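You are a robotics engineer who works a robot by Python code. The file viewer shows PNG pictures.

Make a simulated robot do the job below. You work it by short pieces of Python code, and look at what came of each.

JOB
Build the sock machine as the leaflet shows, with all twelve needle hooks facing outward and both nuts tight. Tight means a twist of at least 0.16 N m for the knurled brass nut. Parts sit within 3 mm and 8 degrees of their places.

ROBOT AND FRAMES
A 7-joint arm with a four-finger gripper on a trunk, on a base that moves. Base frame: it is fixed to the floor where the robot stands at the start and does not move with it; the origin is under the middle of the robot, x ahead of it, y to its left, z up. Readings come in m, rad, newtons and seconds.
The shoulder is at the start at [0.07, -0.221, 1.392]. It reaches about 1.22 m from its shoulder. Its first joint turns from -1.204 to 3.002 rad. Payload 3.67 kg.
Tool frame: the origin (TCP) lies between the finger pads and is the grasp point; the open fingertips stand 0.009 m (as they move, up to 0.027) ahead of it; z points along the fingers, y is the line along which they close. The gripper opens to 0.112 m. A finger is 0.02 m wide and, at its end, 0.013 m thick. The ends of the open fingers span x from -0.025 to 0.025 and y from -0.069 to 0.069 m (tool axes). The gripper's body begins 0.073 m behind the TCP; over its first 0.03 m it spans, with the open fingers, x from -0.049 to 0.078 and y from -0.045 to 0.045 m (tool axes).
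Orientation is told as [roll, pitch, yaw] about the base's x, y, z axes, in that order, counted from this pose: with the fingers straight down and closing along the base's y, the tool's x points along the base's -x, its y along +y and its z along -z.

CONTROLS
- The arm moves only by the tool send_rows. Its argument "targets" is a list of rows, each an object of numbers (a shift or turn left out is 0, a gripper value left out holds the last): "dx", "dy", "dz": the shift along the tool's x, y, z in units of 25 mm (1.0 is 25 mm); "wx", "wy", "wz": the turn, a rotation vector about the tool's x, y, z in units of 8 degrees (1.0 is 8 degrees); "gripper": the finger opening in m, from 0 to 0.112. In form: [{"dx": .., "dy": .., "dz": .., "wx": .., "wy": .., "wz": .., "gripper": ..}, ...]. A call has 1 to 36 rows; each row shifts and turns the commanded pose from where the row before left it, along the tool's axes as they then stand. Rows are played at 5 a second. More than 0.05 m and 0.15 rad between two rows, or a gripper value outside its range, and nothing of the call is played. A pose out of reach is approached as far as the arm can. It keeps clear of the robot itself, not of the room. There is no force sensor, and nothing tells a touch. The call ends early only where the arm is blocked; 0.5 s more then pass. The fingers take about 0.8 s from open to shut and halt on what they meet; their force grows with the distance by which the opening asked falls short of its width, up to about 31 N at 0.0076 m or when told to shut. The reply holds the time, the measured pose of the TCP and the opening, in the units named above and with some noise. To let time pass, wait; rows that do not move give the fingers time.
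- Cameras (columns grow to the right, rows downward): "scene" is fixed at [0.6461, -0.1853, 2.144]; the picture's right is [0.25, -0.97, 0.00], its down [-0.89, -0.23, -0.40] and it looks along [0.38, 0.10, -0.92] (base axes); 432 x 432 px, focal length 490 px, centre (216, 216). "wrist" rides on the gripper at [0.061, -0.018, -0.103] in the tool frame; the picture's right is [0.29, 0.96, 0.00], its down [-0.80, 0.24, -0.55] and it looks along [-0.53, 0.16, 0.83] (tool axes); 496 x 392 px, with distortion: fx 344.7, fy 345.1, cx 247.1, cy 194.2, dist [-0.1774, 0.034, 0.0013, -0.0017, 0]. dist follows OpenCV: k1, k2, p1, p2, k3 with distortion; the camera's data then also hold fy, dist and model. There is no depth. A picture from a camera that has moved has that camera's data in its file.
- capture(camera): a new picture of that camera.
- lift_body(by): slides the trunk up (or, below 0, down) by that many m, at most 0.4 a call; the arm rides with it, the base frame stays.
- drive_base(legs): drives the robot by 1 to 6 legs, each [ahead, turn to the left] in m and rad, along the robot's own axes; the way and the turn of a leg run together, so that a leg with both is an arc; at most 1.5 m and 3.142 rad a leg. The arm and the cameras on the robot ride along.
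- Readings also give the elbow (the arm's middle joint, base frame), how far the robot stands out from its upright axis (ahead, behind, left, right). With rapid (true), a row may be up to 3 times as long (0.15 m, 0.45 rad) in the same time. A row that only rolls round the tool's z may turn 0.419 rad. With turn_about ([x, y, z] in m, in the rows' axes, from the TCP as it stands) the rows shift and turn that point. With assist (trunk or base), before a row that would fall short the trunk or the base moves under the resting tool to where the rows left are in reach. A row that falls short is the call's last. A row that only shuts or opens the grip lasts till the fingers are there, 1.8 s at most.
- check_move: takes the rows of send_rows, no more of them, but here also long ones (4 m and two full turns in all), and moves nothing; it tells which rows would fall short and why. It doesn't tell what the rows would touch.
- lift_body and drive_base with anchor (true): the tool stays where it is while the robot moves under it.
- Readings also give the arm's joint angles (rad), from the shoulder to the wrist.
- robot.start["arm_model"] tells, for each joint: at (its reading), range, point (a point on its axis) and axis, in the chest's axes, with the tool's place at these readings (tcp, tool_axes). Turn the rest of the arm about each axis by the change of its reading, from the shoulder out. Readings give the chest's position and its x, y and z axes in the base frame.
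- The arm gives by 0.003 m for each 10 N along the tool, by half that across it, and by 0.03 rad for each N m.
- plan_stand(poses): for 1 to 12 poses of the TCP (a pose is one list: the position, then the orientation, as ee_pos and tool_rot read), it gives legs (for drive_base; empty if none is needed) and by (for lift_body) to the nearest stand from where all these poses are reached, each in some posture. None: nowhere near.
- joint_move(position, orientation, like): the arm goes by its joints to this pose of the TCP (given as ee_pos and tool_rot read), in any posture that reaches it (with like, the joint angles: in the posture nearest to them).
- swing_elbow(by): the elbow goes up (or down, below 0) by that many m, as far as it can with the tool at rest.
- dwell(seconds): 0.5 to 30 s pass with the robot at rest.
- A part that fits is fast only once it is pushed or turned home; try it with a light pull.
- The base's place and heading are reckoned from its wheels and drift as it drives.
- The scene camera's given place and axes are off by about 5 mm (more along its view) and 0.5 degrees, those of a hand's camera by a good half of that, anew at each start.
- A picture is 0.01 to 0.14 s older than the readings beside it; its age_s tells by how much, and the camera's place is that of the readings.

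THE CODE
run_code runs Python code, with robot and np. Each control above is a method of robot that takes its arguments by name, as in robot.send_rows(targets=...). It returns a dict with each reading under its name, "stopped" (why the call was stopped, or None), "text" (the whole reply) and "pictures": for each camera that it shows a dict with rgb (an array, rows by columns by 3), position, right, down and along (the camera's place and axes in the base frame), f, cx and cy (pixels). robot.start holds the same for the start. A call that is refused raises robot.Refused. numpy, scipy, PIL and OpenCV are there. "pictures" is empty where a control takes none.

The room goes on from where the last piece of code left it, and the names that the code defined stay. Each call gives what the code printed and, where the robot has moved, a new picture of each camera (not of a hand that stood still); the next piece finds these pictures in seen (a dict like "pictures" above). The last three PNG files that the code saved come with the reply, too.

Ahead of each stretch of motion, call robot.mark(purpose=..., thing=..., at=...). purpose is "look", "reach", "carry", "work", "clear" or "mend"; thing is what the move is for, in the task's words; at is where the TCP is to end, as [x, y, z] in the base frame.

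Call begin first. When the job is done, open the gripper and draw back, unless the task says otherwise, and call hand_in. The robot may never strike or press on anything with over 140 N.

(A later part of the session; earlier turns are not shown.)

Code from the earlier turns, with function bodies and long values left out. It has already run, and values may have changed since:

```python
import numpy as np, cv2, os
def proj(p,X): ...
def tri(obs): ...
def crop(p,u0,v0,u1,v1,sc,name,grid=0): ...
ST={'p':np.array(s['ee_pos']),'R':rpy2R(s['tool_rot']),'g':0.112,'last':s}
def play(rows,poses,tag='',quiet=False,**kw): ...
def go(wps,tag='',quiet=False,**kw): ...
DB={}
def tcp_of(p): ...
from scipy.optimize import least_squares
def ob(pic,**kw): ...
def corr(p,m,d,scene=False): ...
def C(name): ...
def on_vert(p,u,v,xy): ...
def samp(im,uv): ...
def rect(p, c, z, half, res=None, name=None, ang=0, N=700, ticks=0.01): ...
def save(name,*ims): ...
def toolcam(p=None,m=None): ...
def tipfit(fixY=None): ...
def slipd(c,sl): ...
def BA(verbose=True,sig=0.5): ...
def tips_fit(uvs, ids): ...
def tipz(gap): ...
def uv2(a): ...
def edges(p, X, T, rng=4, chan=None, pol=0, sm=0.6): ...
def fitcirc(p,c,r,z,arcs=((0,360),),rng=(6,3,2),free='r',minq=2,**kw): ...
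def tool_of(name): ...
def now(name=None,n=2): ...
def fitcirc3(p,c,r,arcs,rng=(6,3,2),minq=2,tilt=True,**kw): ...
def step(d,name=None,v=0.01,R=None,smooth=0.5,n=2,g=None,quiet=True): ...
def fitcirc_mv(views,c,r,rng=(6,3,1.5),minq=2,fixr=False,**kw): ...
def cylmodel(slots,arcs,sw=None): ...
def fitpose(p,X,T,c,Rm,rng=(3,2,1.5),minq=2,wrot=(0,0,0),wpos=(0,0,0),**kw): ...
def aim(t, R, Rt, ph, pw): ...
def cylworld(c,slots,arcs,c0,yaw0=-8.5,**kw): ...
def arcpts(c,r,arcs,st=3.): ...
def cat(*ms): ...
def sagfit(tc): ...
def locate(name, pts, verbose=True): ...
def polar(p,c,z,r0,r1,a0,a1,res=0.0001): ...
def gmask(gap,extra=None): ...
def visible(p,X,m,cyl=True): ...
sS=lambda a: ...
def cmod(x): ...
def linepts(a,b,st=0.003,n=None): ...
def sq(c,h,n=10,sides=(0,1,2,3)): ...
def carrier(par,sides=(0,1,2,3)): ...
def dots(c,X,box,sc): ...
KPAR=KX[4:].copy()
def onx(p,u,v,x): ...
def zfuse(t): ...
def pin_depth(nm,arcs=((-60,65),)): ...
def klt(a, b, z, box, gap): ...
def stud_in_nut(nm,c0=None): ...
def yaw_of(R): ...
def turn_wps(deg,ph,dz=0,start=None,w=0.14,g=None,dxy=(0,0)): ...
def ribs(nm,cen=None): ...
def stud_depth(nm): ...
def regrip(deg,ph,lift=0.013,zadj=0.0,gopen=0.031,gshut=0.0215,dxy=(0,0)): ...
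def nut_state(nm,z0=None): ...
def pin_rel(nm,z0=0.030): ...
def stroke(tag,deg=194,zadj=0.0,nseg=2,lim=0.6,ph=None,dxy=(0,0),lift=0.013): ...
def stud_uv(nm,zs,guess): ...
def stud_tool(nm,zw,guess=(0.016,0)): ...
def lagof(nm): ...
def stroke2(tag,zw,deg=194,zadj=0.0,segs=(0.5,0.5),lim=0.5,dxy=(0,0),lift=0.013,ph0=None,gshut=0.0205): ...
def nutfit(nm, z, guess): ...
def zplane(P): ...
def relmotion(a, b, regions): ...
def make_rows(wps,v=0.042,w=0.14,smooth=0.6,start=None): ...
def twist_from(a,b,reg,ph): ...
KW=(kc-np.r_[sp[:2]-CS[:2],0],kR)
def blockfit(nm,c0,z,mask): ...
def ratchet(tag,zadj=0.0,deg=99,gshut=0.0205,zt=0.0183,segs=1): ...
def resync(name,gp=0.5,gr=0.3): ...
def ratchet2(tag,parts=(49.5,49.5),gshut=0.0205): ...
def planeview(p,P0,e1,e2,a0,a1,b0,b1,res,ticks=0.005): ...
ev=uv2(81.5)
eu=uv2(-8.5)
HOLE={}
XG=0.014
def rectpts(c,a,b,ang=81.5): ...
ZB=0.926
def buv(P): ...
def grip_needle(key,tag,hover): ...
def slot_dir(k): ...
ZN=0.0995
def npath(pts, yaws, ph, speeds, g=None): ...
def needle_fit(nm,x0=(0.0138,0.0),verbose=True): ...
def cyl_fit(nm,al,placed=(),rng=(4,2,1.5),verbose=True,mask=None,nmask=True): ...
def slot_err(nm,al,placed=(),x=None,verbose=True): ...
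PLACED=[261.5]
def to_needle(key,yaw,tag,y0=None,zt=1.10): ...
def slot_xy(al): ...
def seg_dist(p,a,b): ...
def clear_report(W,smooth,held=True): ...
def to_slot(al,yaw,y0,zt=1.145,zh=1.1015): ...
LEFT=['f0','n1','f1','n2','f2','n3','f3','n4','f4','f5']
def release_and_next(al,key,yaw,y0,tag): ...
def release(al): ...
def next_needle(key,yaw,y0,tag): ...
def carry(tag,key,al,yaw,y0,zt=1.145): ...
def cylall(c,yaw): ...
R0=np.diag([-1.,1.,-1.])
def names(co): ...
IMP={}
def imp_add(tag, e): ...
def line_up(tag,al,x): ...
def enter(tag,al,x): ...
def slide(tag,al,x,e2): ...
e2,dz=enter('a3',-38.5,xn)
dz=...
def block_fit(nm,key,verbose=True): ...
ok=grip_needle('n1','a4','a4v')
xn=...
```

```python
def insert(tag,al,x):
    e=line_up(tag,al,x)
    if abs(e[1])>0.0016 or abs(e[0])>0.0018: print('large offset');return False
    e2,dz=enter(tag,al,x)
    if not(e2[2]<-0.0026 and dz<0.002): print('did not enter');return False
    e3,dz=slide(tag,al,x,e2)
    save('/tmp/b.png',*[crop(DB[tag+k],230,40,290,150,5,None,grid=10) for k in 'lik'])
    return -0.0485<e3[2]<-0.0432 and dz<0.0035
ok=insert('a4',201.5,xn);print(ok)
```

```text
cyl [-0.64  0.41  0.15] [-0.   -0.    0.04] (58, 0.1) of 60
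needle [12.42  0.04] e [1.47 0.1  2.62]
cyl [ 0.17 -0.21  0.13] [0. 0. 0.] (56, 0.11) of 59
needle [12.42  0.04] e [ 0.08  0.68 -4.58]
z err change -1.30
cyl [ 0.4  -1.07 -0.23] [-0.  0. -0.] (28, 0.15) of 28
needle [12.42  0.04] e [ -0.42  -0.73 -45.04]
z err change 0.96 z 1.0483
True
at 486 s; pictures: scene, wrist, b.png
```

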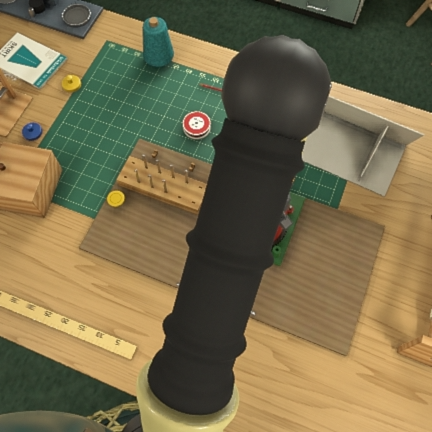

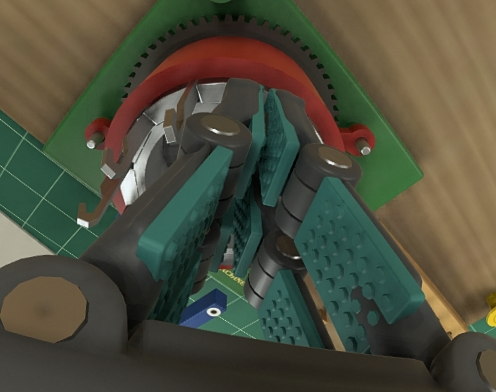

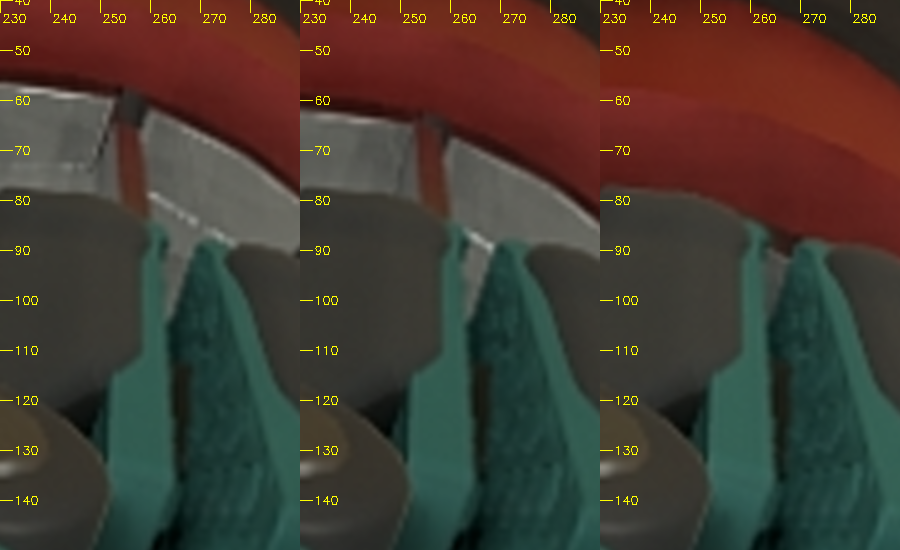

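```python
release(201.5);now('a4u',3)
fr=next_needle('n4',81.5,21.5,'a5')
save('/tmp/a.png',crop(DB['a4u'],100,0,350,180,4,None,grid=10))
save('/tmp/b.png',crop(DB['a5v'],150,0,400,160,4,None,grid=10))
print(KW,KPAR)
```

```text
t=491.5 pos [1.2169 0.1931 1.024 ] rpy° [-0.11 -0.29 81.53] gap 0.0164 err mm [1.2 0.7 0. ] rot° [ 0.27 -0.15  0.04] q [ 2.16  0.1   0.05  1.66 -0.2  -0.5  -0.8 ]  
block off u,v mm [-1.26 -0.93] inliers 44/47 end pts 2
hole in hand [16.   2.5 99.5]
(array([ 1.2814, -0.1917,  0.9274]), array([[ 0.165 , -0.986 , -0.0228],
       [ 0.9859,  0.1642,  0.0332],
       [-0.029 , -0.0279,  0.9992]])) [0.0125 0.0066 0.0444 0.005  0.0875 0.0568]
at 491 s; pictures: scene, wrist, a.png, b.png
```

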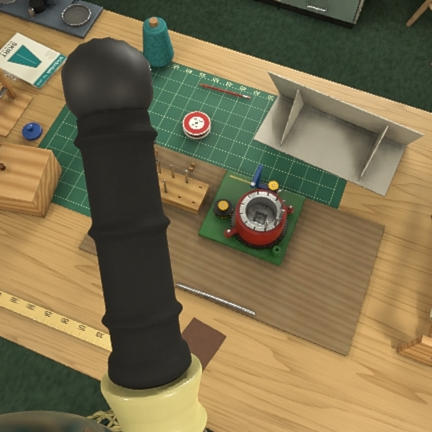

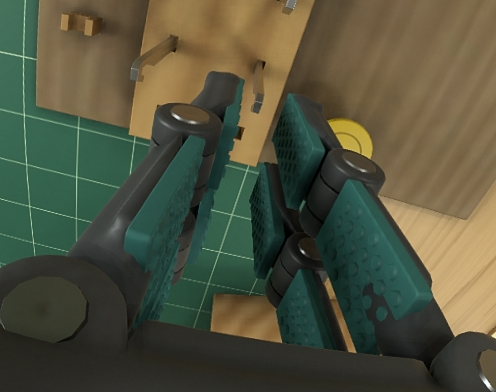

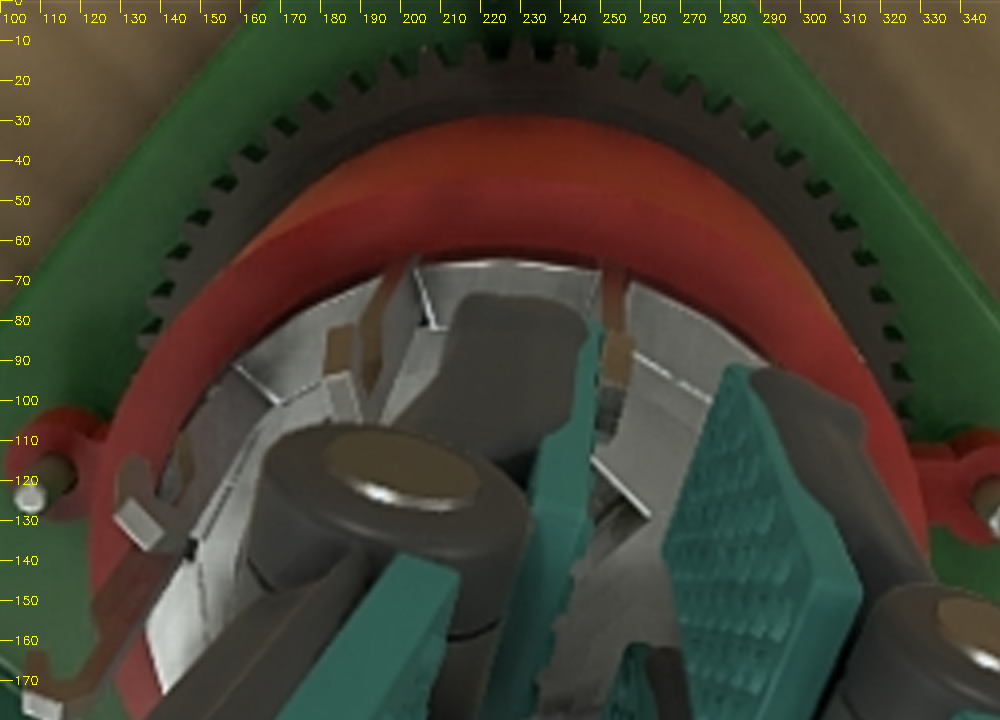

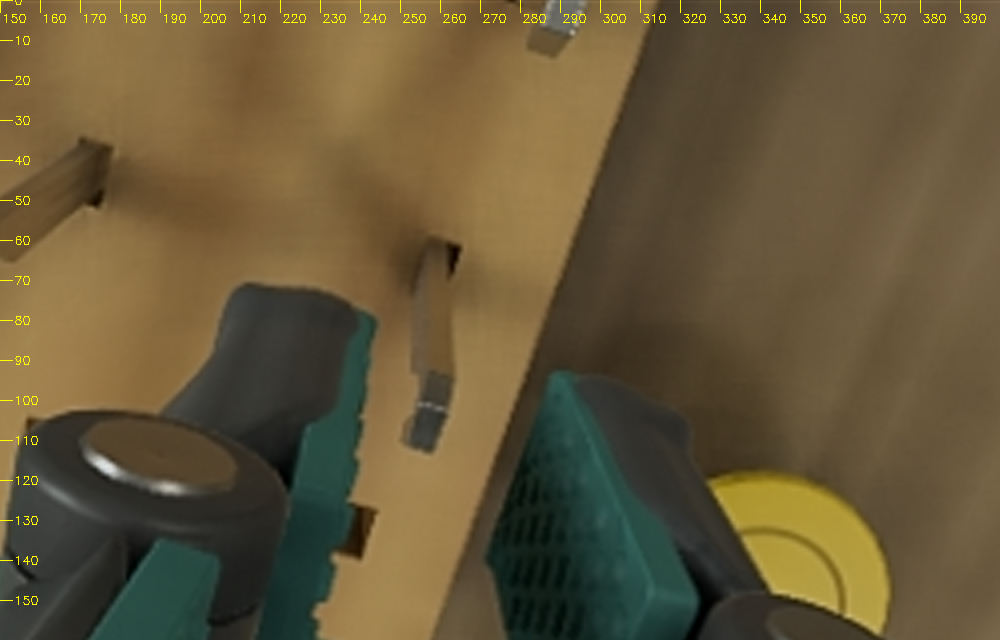

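```python
def grip_needle(key,tag,hover,zg=0.9915):
    t,R=tool_of(hover);h,fr=block_fit(hover,key,False)
    if fr<0.45: print('block not where expected');return False
    e=R.T@(h-t);d=R@[0.6*(e[0]-0.015),0.7*e[1],0];d[2]=zg-(zfuse(t)+ST['p'][2])/2;p0=ST['p'].copy()
    go([dict(p=p0+[d[0],d[1],-0.008],v=0.008),dict(p=p0+d,v=0.012)],smooth=0.5,quiet=True);t,R=now(tag+'d',3)
    h2,fr=block_fit(tag+'d',key);e=R.T@(h2-t);print('hole in hand',(e*1e3).round(1),'z err %.1f'%((zfuse(t)-ST['p'][2])*1e3))
    if fr<0.4 or abs(e[1])>0.003 or abs(e[0]-XG)>0.0045 or zfuse(t)-ST['p'][2]>0.004: print('not closing');return False
    go([dict(p=ST['p']+ST['R']@[0,0.7*e[1] if abs(e[1])>0.0005 else 0,0],g=0.0,n=2),dict(n=1)],smooth=0,quiet=True);now(tag+'g',4);print('gap',ST['last']['finger_gap']);return True
ok=grip_needle('n4','a5','a5v')
if ok and 0.002<ST['last']['finger_gap']<0.0045:
    xn=carry('a5','n4',-8.5,-8.5,81.5,zt=1.145)
```

```text
block off u,v mm [ 0.66 -0.23] inliers 25/28 end pts 1
hole in hand [14.8  0.2 67.1] z err 0.7
gap 0.0033
{'placed': np.float64(26.8), 'carrier': np.float64(28.9), 'block': np.float64(36.9), 'rim': np.float64(7.5)} 21
 t=498.8 pos [ 1.2399 -0.1863  1.1031] rpy° [ 0.11  0.17 -8.02] gap 0.0033 err mm [-0.5 -1.1  1.6] rot° [0.14 0.15 0.47] q [ 2.39  0.34 -0.49  1.83  0.22 -0.52 -0.12]  
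needle fit [13.4741  0.0882] 20 0.21544672415872795
cyl [ 0.03  0.9  -1.02] [-0.   0.   0.1] (113, 0.11) of 113
needle [13.47  0.09] e [ 0.15 -0.18  9.8 ]
at 499 s; pictures: scene, wrist, a.png, b.png
```

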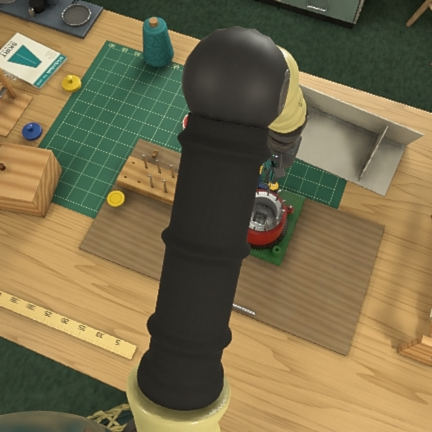

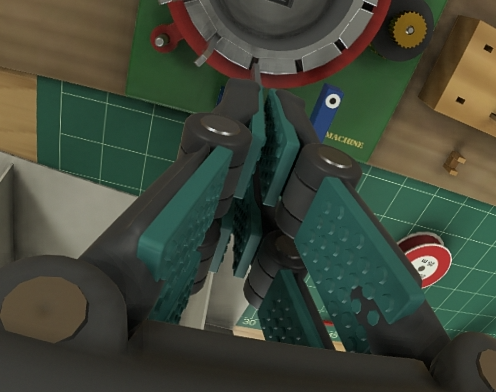

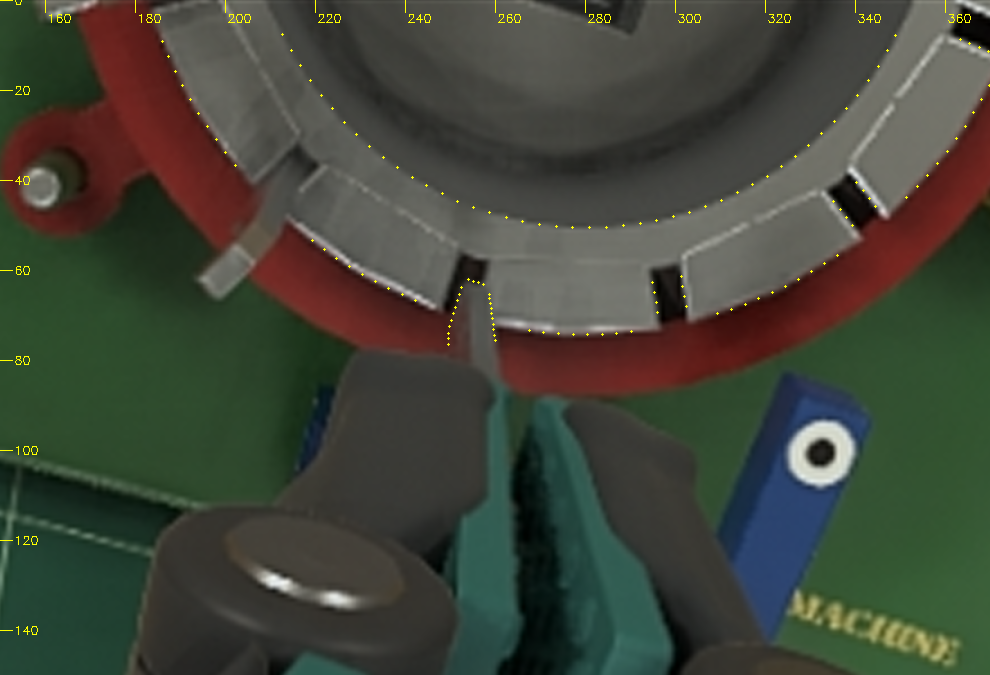

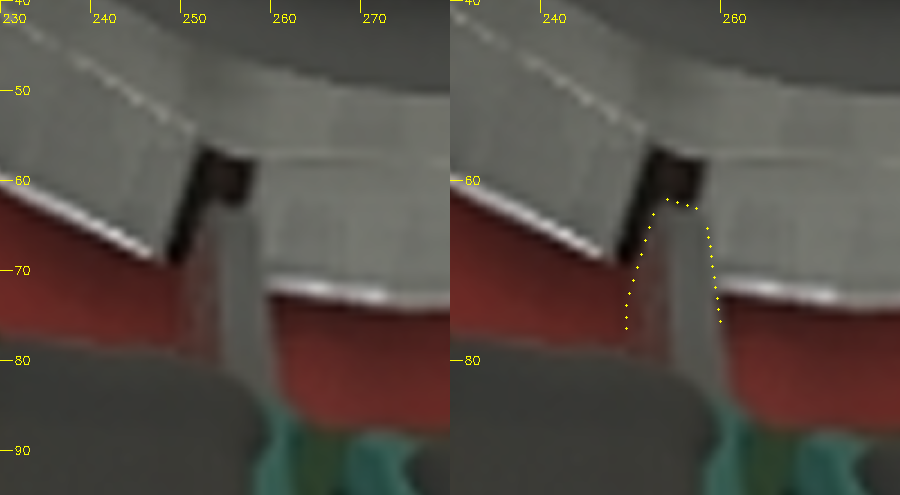

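```python
ok=insert('a5',-8.5,xn);print(ok)
```

```text
cyl [ 0.52 -0.49 -0.02] [-0.    0.    0.07] (117, 0.13) of 117
needle [13.47  0.09] e [-0.25  0.05  1.65]
cyl [ 0.19 -0.85 -0.25] [-0.    0.    0.15] (118, 0.12) of 118
needle [13.47  0.09] e [ 0.09 -0.28 -4.44]
z err change -0.11
cyl [ 0.48 -0.54 -0.51] [-0.    0.01  0.06] (98, 0.18) of 103
needle [13.47  0.09] e [ -0.4   -0.44 -44.78]
z err change 1.42 z 1.0487
True
at 502 s; pictures: scene, wrist, b.png
```

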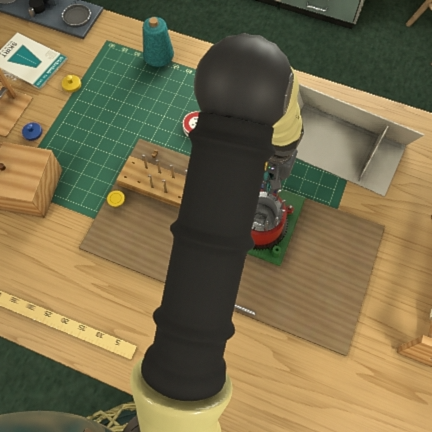

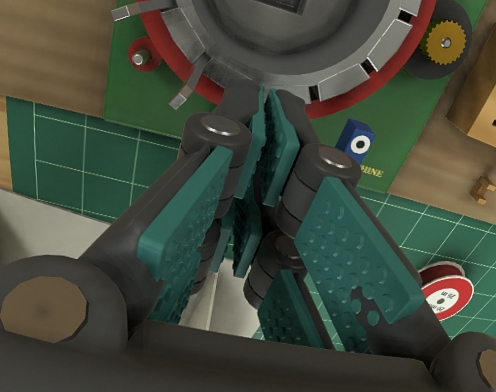

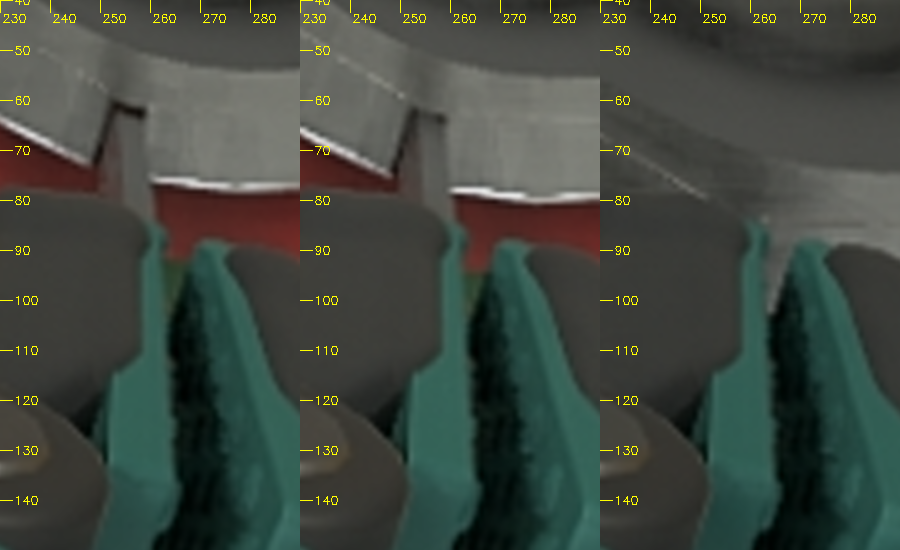

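```python
def eye_uv(nm,u,v):
    im=DB[nm]['rgb'].astype(float).mean(2);u=int(u);v=int(v)
    sub=im[v-12:v+13,u-12:u+13];m=(sub>150).astype(np.uint8)
    cs,_=cv2.findContours(cv2.resize(m,None,fx=4,fy=4,interpolation=cv2.INTER_NEAREST),cv2.RETR_EXTERNAL,cv2.CHAIN_APPROX_NONE);cc=max(cs,key=cv2.contourArea);(a,b),_,_=cv2.fitEllipse(cc)
    return u-12+(a-1.5)/4,v-12+(b-1.5)/4
def _eye():
    obs=[]
    for nm,u,v in [('a3h',392,61),('a3l',390,69),('a3k',435,102),('a5h',332,100),('a5k',360,145)]:
        try: uu,vv=eye_uv(nm,u,v);obs.append((C(nm),uu,vv))
        except Exception as ex_: print(nm,ex_)
    return tri(obs)
print(_eye())
release(-8.5);now('a5u',3)
fr=next_needle('f1',-98.5,-8.5,'a6')
save('/tmp/a.png',crop(DB['a5u'],130,0,380,180,4,None,grid=10))
save('/tmp/b.png',crop(DB['a6v'],150,0,400,160,4,None,grid=10))
```

```text
(array([ 1.2335, -0.1393,  1.0193]), [0.000300984722120498, 0.0006795160282487061, 0.00010705876450042972, 0.0010217511881762016, 0.0005014065441807764])
 t=507.7 pos [1.2421 0.0341 1.0244] rpy° [ -0.11   0.06 -98.26] gap 0.0165 err mm [-0.3  1.4  0.4] rot° [0.07 0.11 0.24] q [ 2.08 -0.14 -0.5   1.74  0.94 -0.64  1.25]  
block off u,v mm [-0.6   2.09] inliers 53/55 end pts 6
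hole in hand [12.3 -0.9 98.9]
at 508 s; pictures: scene, wrist, a.png, b.png
```

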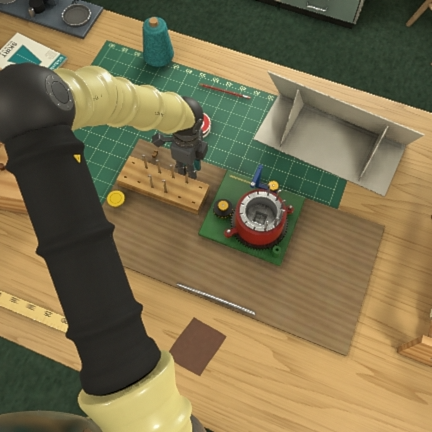

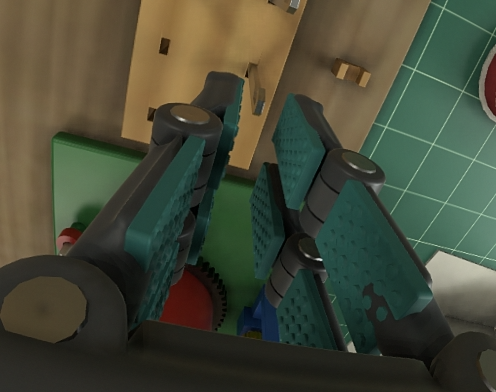

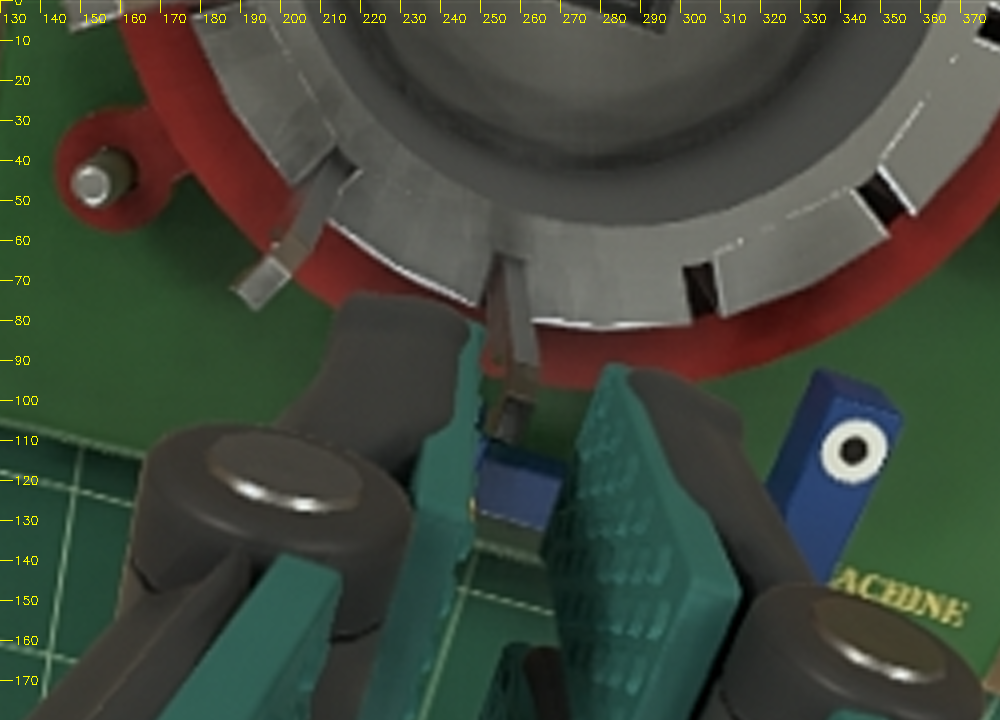

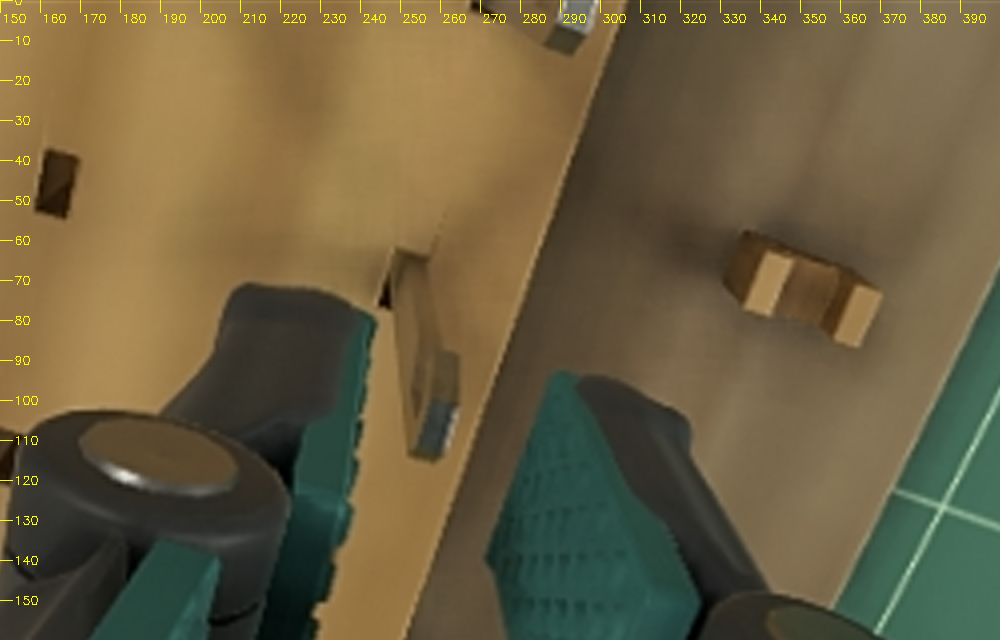

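```python
ok=grip_needle('f1','a6','a6v')
if ok and 0.002<ST['last']['finger_gap']<0.0045:
    xn=carry('a6','f1',171.5,-8.5,-98.5,zt=1.135)
```

```text
block off u,v mm [-0.46  0.98] inliers 22/34 end pts 6
hole in hand [16.  -0.5 65.1] z err -1.0
gap 0.003
{'placed': np.float64(26.9), 'carrier': np.float64(80.3), 'block': np.float64(42.3), 'rim': np.float64(7.5)} 20
 t=514.7 pos [ 1.1371 -0.1716  1.1016] rpy° [-0.06  0.11 -8.48] gap 0.003 err mm [-0.6 -1.7  0.1] rot° [-0.04  0.12  0.02] q [ 2.49  0.3  -0.49  2.09  0.21 -0.35 -0.11]  
needle fit [14.877   0.1511] 21 0.20182995388972455
cyl [-0.62 -1.19 -0.26] [-0.   -0.   -0.01] (72, 0.1) of 73
needle [14.88  0.15] e [0.54 1.57 7.92]
at 515 s; pictures: scene, wrist, a.png, b.png
```

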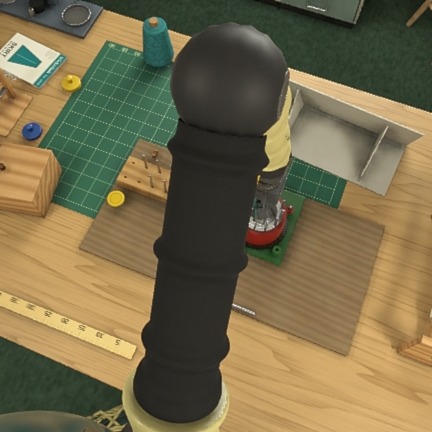

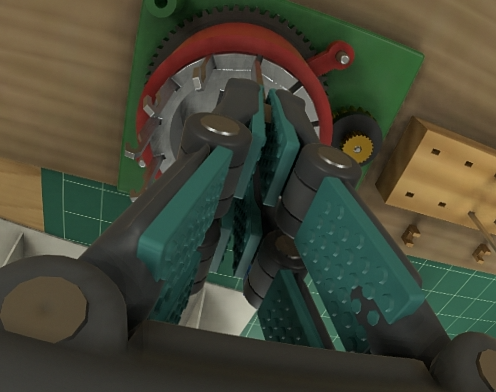

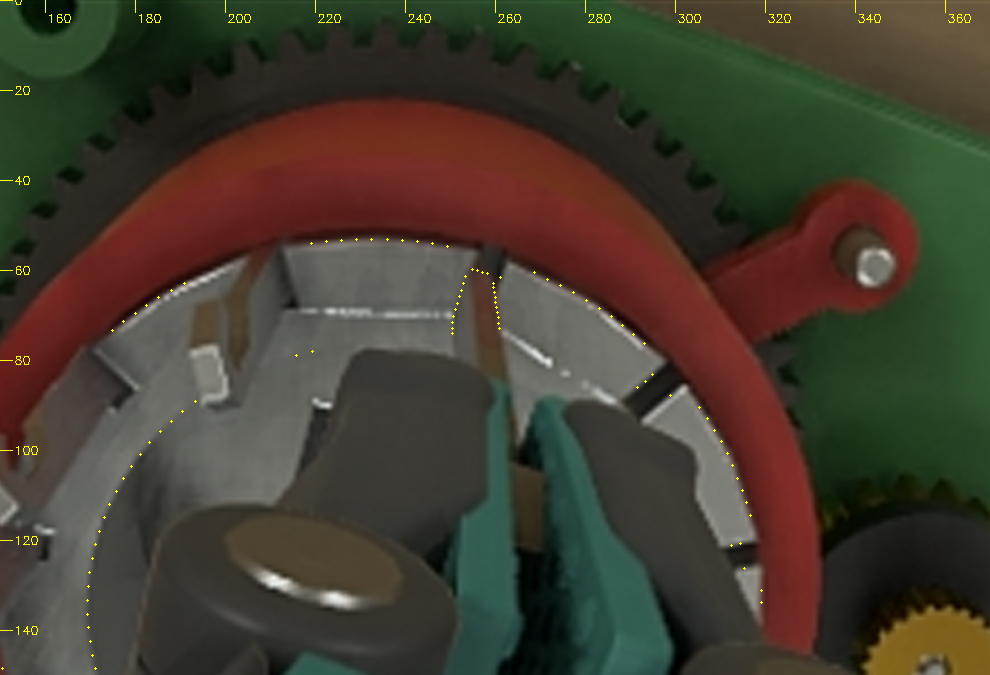

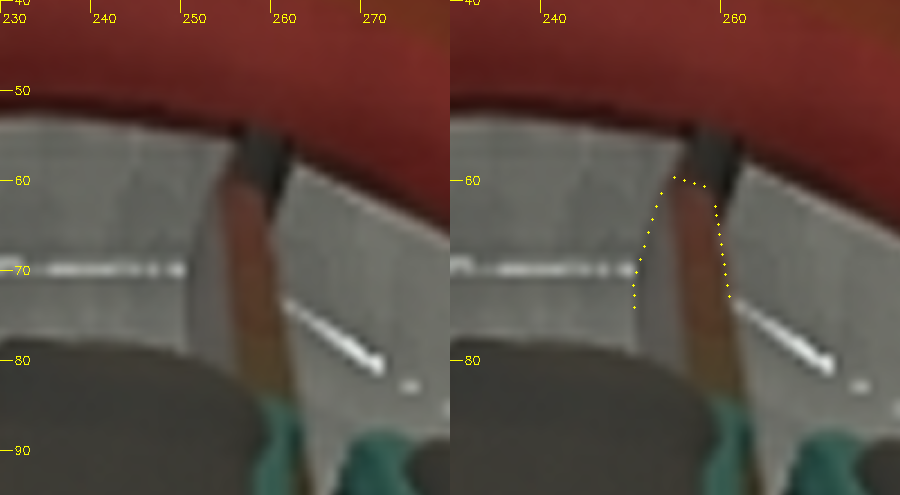

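```python
ok=insert('a6',171.5,xn);print(ok)
```

```text
cyl [-1.06 -0.69  0.38] [-0.   -0.    0.03] (58, 0.1) of 59
needle [14.88  0.15] e [-0.67 -1.42  1.45]
cyl [-0.67 -1.12 -0.36] [-0.  0. -0.] (57, 0.11) of 60
needle [14.88  0.15] e [-0.3   0.02 -3.91]
z err change 0.33
cyl [-0.36 -0.   -0.52] [ 0.  0. -0.] (33, 0.12) of 33
needle [14.88  0.15] e [  0.84  -0.2  -46.06]
z err change -0.48 z 1.0472
True
at 518 s; pictures: scene, wrist, b.png
```

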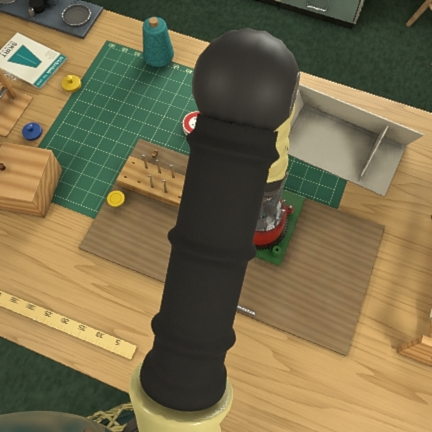

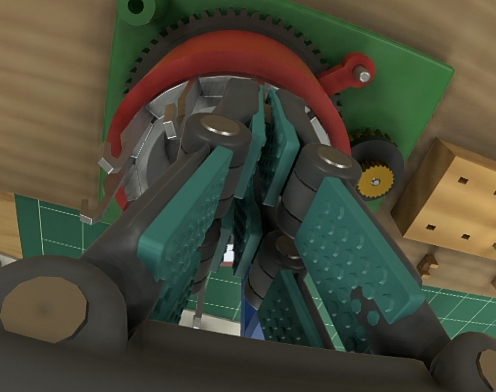

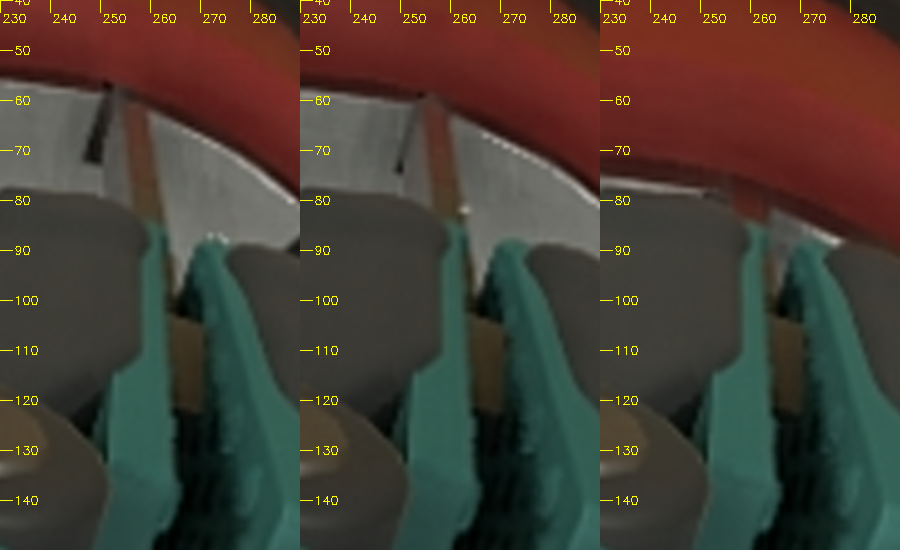

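```python
release(171.5);now('a6u',3)
fr=next_needle('f4',81.5,-8.5,'a7')
save('/tmp/a.png',crop(DB['a6u'],100,0,350,180,4,None,grid=10))
save('/tmp/b.png',crop(DB['a7v'],150,0,400,160,4,None,grid=10))
```

```text
t=524.0 pos [1.2652 0.1847 1.0217] rpy° [-0.34  0.11 81.13] gap 0.0164 err mm [ 0.  -0.3 -2.3] rot° [-0.17 -0.32 -0.37] q [ 2.11  0.15  0.06  1.54 -0.25 -0.58 -0.8 ]  
block off u,v mm [-0.58  1.35] inliers 34/38 end pts 6
hole in hand [14.6  0.9 97.9]
at 524 s; pictures: scene, wrist, a.png, b.png
```

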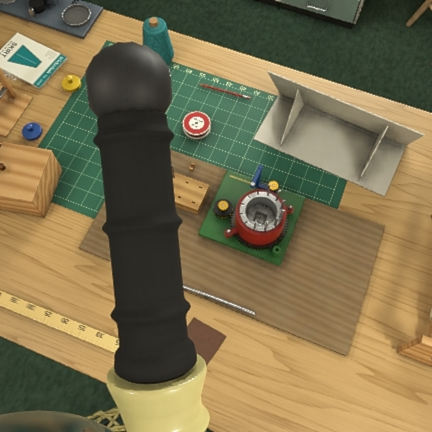

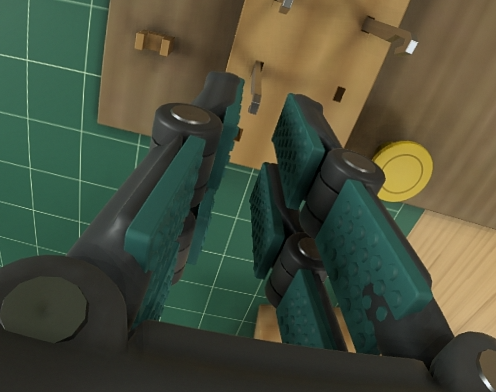

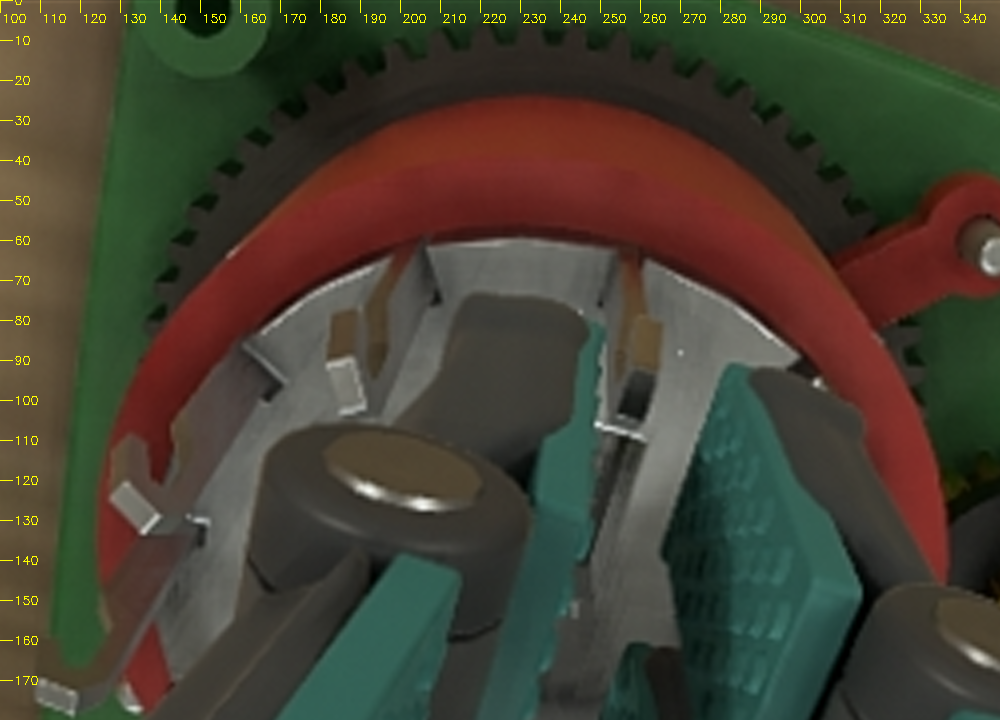

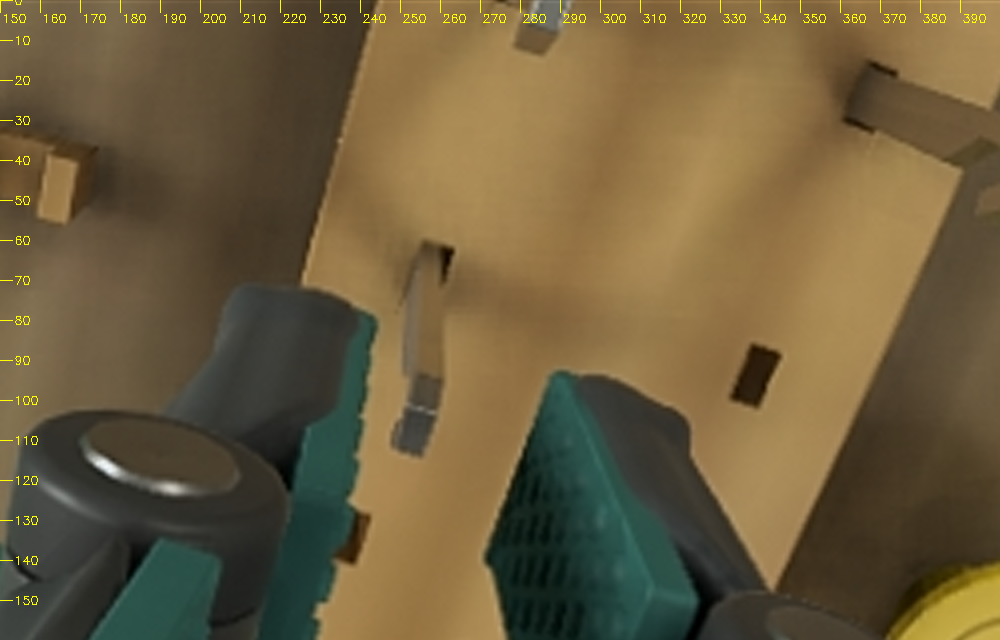

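```python
def carry(tag,key,al,yaw,y0,zt=1.145):
    LEFT.remove(key)
    W,goal=to_slot(al,yaw,y0,zt=zt,zh=ZN+1.002);goal[2]=ZN+0.9485;cr,n=clear_report(W,0.6);print(cr,n)
    if min(cr.get('placed',1e3),cr.get('carrier',1e3),cr.get('block',1e3))<15: print('too close');LEFT.append(key);return None
    rows,poses=make_rows(W,smooth=0.6);c=robot.check_move(targets=rows[:36])
    if 'every row is in reach' not in c['text']: print(c['text']);LEFT.append(key);return None
    robot.mark(purpose='carry',thing='needle',at=[float(v) for v in goal])
    r=play(rows,poses,'',False);t,R=now(tag+'h',4);resync(tag+'h')
    x,Xn,n,res=needle_fit(tag+'h');print('needle fit',x*1e3,n,res)
    e,x,Xc=slot_err(tag+'h',al,PLACED,x=x)
    save('/tmp/a.png',dots(C(tag+'h'),np.r_[Xc,Xn@R.T+t],(150,0,370,150),4.5))
    save('/tmp/b.png',crop(DB[tag+'h'],230,40,280,95,9,None,grid=10),dots(C(tag+'h'),Xn@R.T+t,(230,40,280,95),9))
    return x
ok=grip_needle('f4','a7','a7v',zg=0.9960)
zg_=(zfuse(tool_of('a7d')[0])+zfuse(tool_of('a7g')[0]))/2;ZN=zg_-0.892;print('ZN',ZN)
if ok and 0.002<ST['last']['finger_gap']<0.0045:
    xn=carry('a7','f4',21.5,21.5,81.5,zt=1.15)
```

```text
block off u,v mm [-0.51 -0.72] inliers 25/35 end pts 7
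hole in hand [14.2  0.3 71.7] z err 0.4
gap 0.003
ZN 0.10504764878014916
{'placed': np.float64(26.9), 'carrier': np.float64(20.0), 'block': np.float64(35.6), 'rim': np.float64(7.5)} 20
 t=530.8 pos [ 1.2354 -0.1503  1.1074] rpy° [ 0.   -0.11 21.43] gap 0.003 err mm [-1.1  1.   0.4] rot° [ 0.05 -0.11 -0.07] q [ 2.43  0.38 -0.39  1.84 -0.02 -0.5  -0.39]  
needle fit [12.8208  0.1419] 20 0.19548290317794498
cyl [ 0.24 -0.01 -0.74] [-0.    0.    0.18] (113, 0.11) of 113
needle [12.82  0.14] e [ 1.81 -0.59  8.58]
at 531 s; pictures: scene, wrist, a.png, b.png
```

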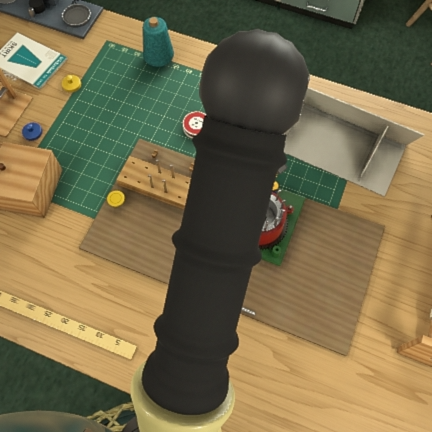

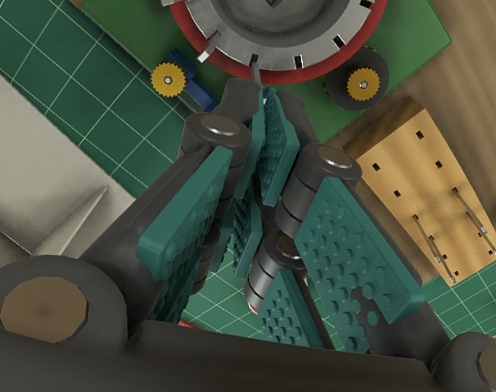

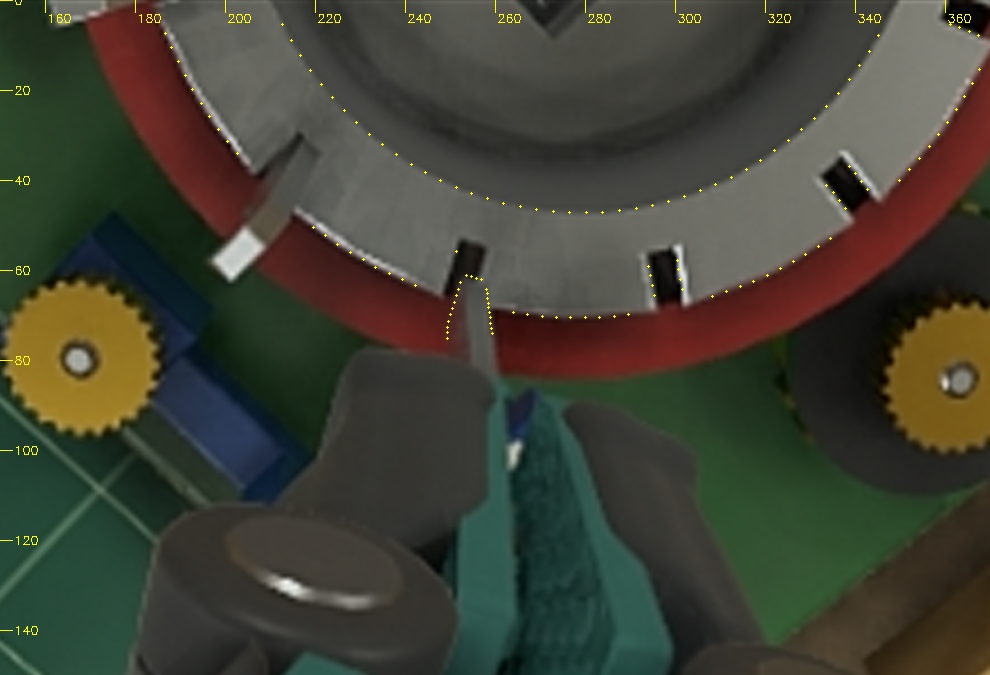

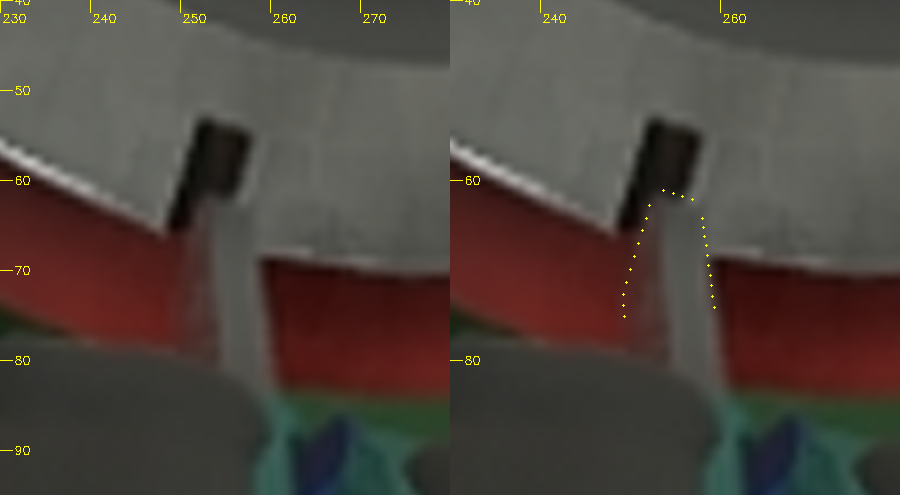

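```python
def line_up(tag,al,x):
    e,x,Xc=slot_err(tag+'h',al,PLACED,x=x,verbose=False);IMP[tag]=[];imp_add(tag,e)
    off=np.array([XG-x[0],-x[1]]);lat=off+0.55*(e[:2]-off)
    t,R=step(ST['R']@[lat[0],lat[1],e[2]-0.0018],tag+'l',v=0.006,n=4)
    e,x,Xc=slot_err(tag+'l',al,PLACED,x=x);imp_add(tag,e)
    save('/tmp/b.png',crop(DB[tag+'l'],230,40,290,95,14,None,grid=10));return e
ok=insert('a7',21.5,xn);print(ok)
```

```text
cyl [-0.22 -0.23 -0.78] [-0.    0.    0.07] (118, 0.12) of 118
needle [12.82  0.14] e [0.11 0.74 2.46]
cyl [ 1.19  0.54 -1.25] [-0.    0.    0.13] (115, 0.13) of 115
needle [12.82  0.14] e [-0.19 -0.06 -4.51]
z err change -1.21
cyl [ 1.04 -0.22 -0.44] [-0.    0.    0.24] (101, 0.18) of 104
needle [12.82  0.14] e [  0.37   0.4  -45.32]
z err change 1.61 z 1.0534
True
at 534 s; pictures: scene, wrist, b.png
```

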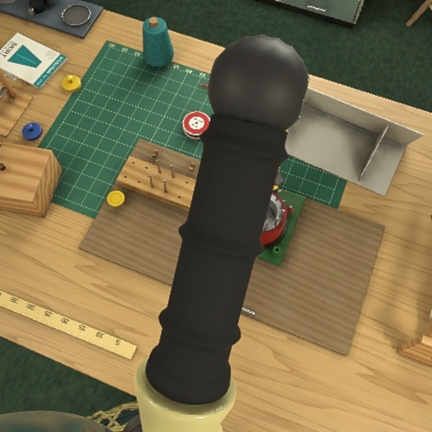

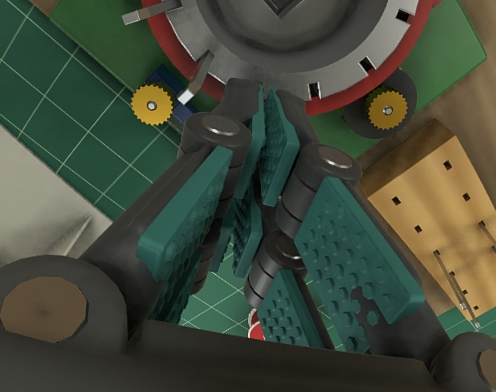

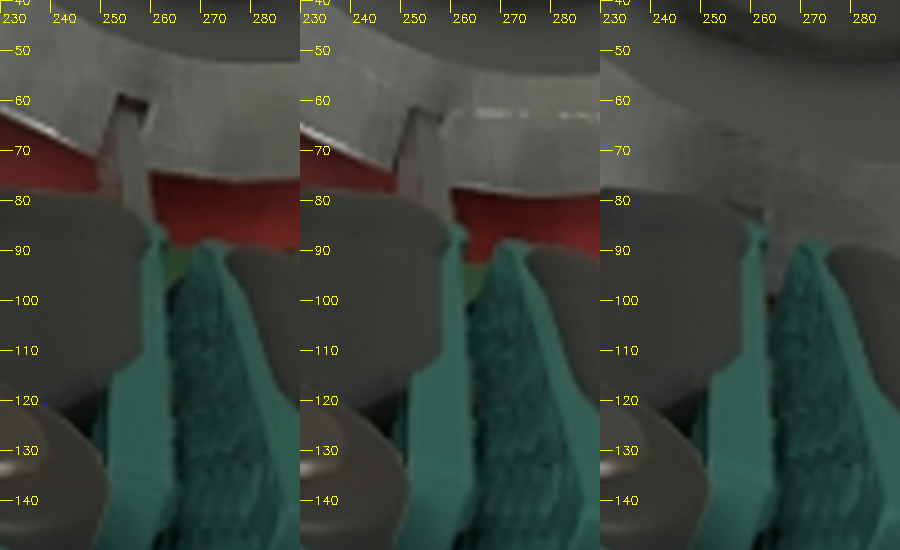

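```python
release(21.5);now('a7u',3)
fr=next_needle('n3',81.5,21.5,'a8')
save('/tmp/a.png',crop(DB['a7u'],130,0,380,180,4,None,grid=10))
save('/tmp/b.png',crop(DB['a8v'],120,0,400,160,3.5,None,grid=10))
```

```text
t=539.1 pos [1.2106 0.1487 1.0233] rpy° [ 0.11  0.23 81.42] gap 0.0154 err mm [ 1.1 -2.2 -0.7] rot° [-0.21  0.15 -0.08] q [ 2.18  0.17  0.04  1.72 -0.29 -0.48 -0.78]  
block off u,v mm [-1.14 -0.  ] inliers 43/59 end pts 0
hole in hand [11.8  1.7 97.8]
at 539 s; pictures: scene, wrist, a.png, b.png
```

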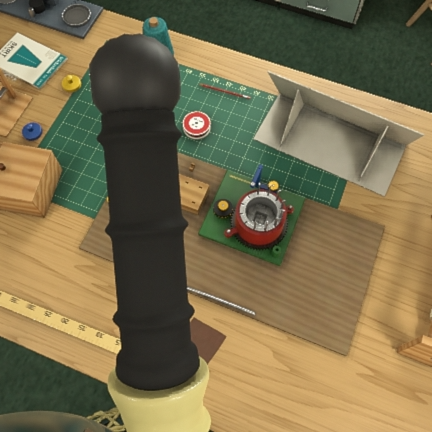

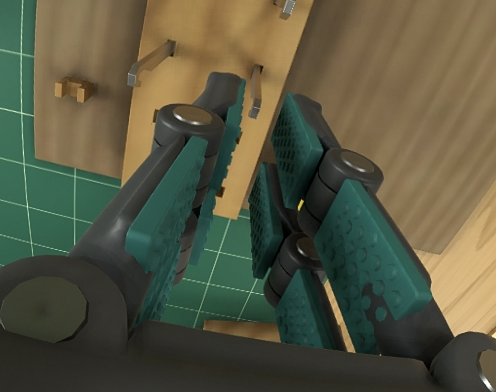

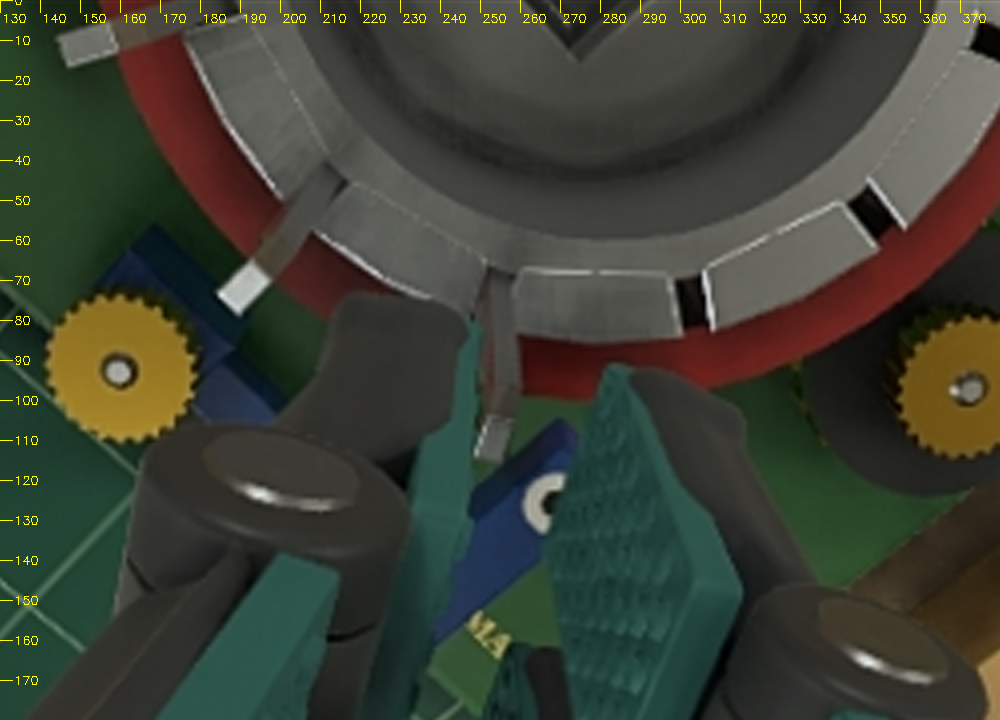

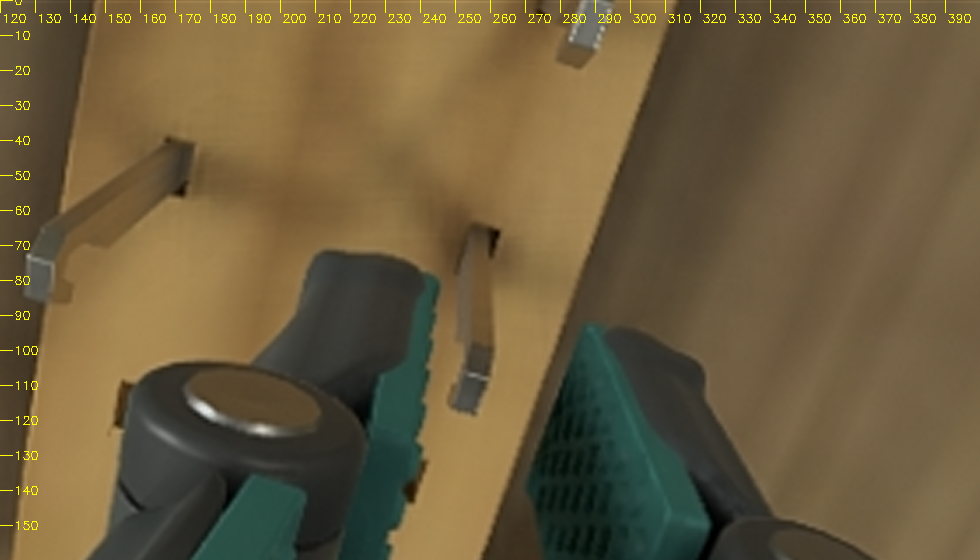

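```python
def pick_and_carry(tag,key,al,yaw,y0,zg=0.9915,zt=1.14):
    global ZN
    ok=grip_needle(key,tag,tag+'v',zg=zg)
    if not(ok and 0.002<ST['last']['finger_gap']<0.0045): return None
    ZN=(zfuse(tool_of(tag+'d')[0])+zfuse(tool_of(tag+'g')[0]))/2-0.892;print('ZN',ZN)
    return carry(tag,key,al,yaw,y0,zt=zt)
xn=pick_and_carry('a8','n3',141.5,141.5,81.5,zt=1.135)
```

```text
block off u,v mm [-0.85 -0.  ] inliers 18/33 end pts 0
hole in hand [14.8  0.1 66.6] z err 0.4
gap 0.0031
ZN 0.10000688591562623
{'placed': np.float64(26.9), 'carrier': np.float64(93.0), 'block': np.float64(34.7), 'rim': np.float64(7.5)} 18
 t=545.6 pos [ 1.1234 -0.1359  1.1022] rpy° [ -0.06   0.   141.69] gap 0.0031 err mm [-0.2 -1.4  0.2] rot° [ 0.05 -0.03  0.19] q [ 2.63  0.62 -0.26  2.13 -0.92 -0.48 -1.68]  
needle fit [14.2275  0.2195] 22 0.1537655979921543
cyl [ 0.11  1.47 -1.85] [-0.   -0.01 -0.19] (103, 0.16) of 103
needle [14.23  0.22] e [-2.69 -1.17  8.25]
at 546 s; pictures: scene, wrist, a.png, b.png
```

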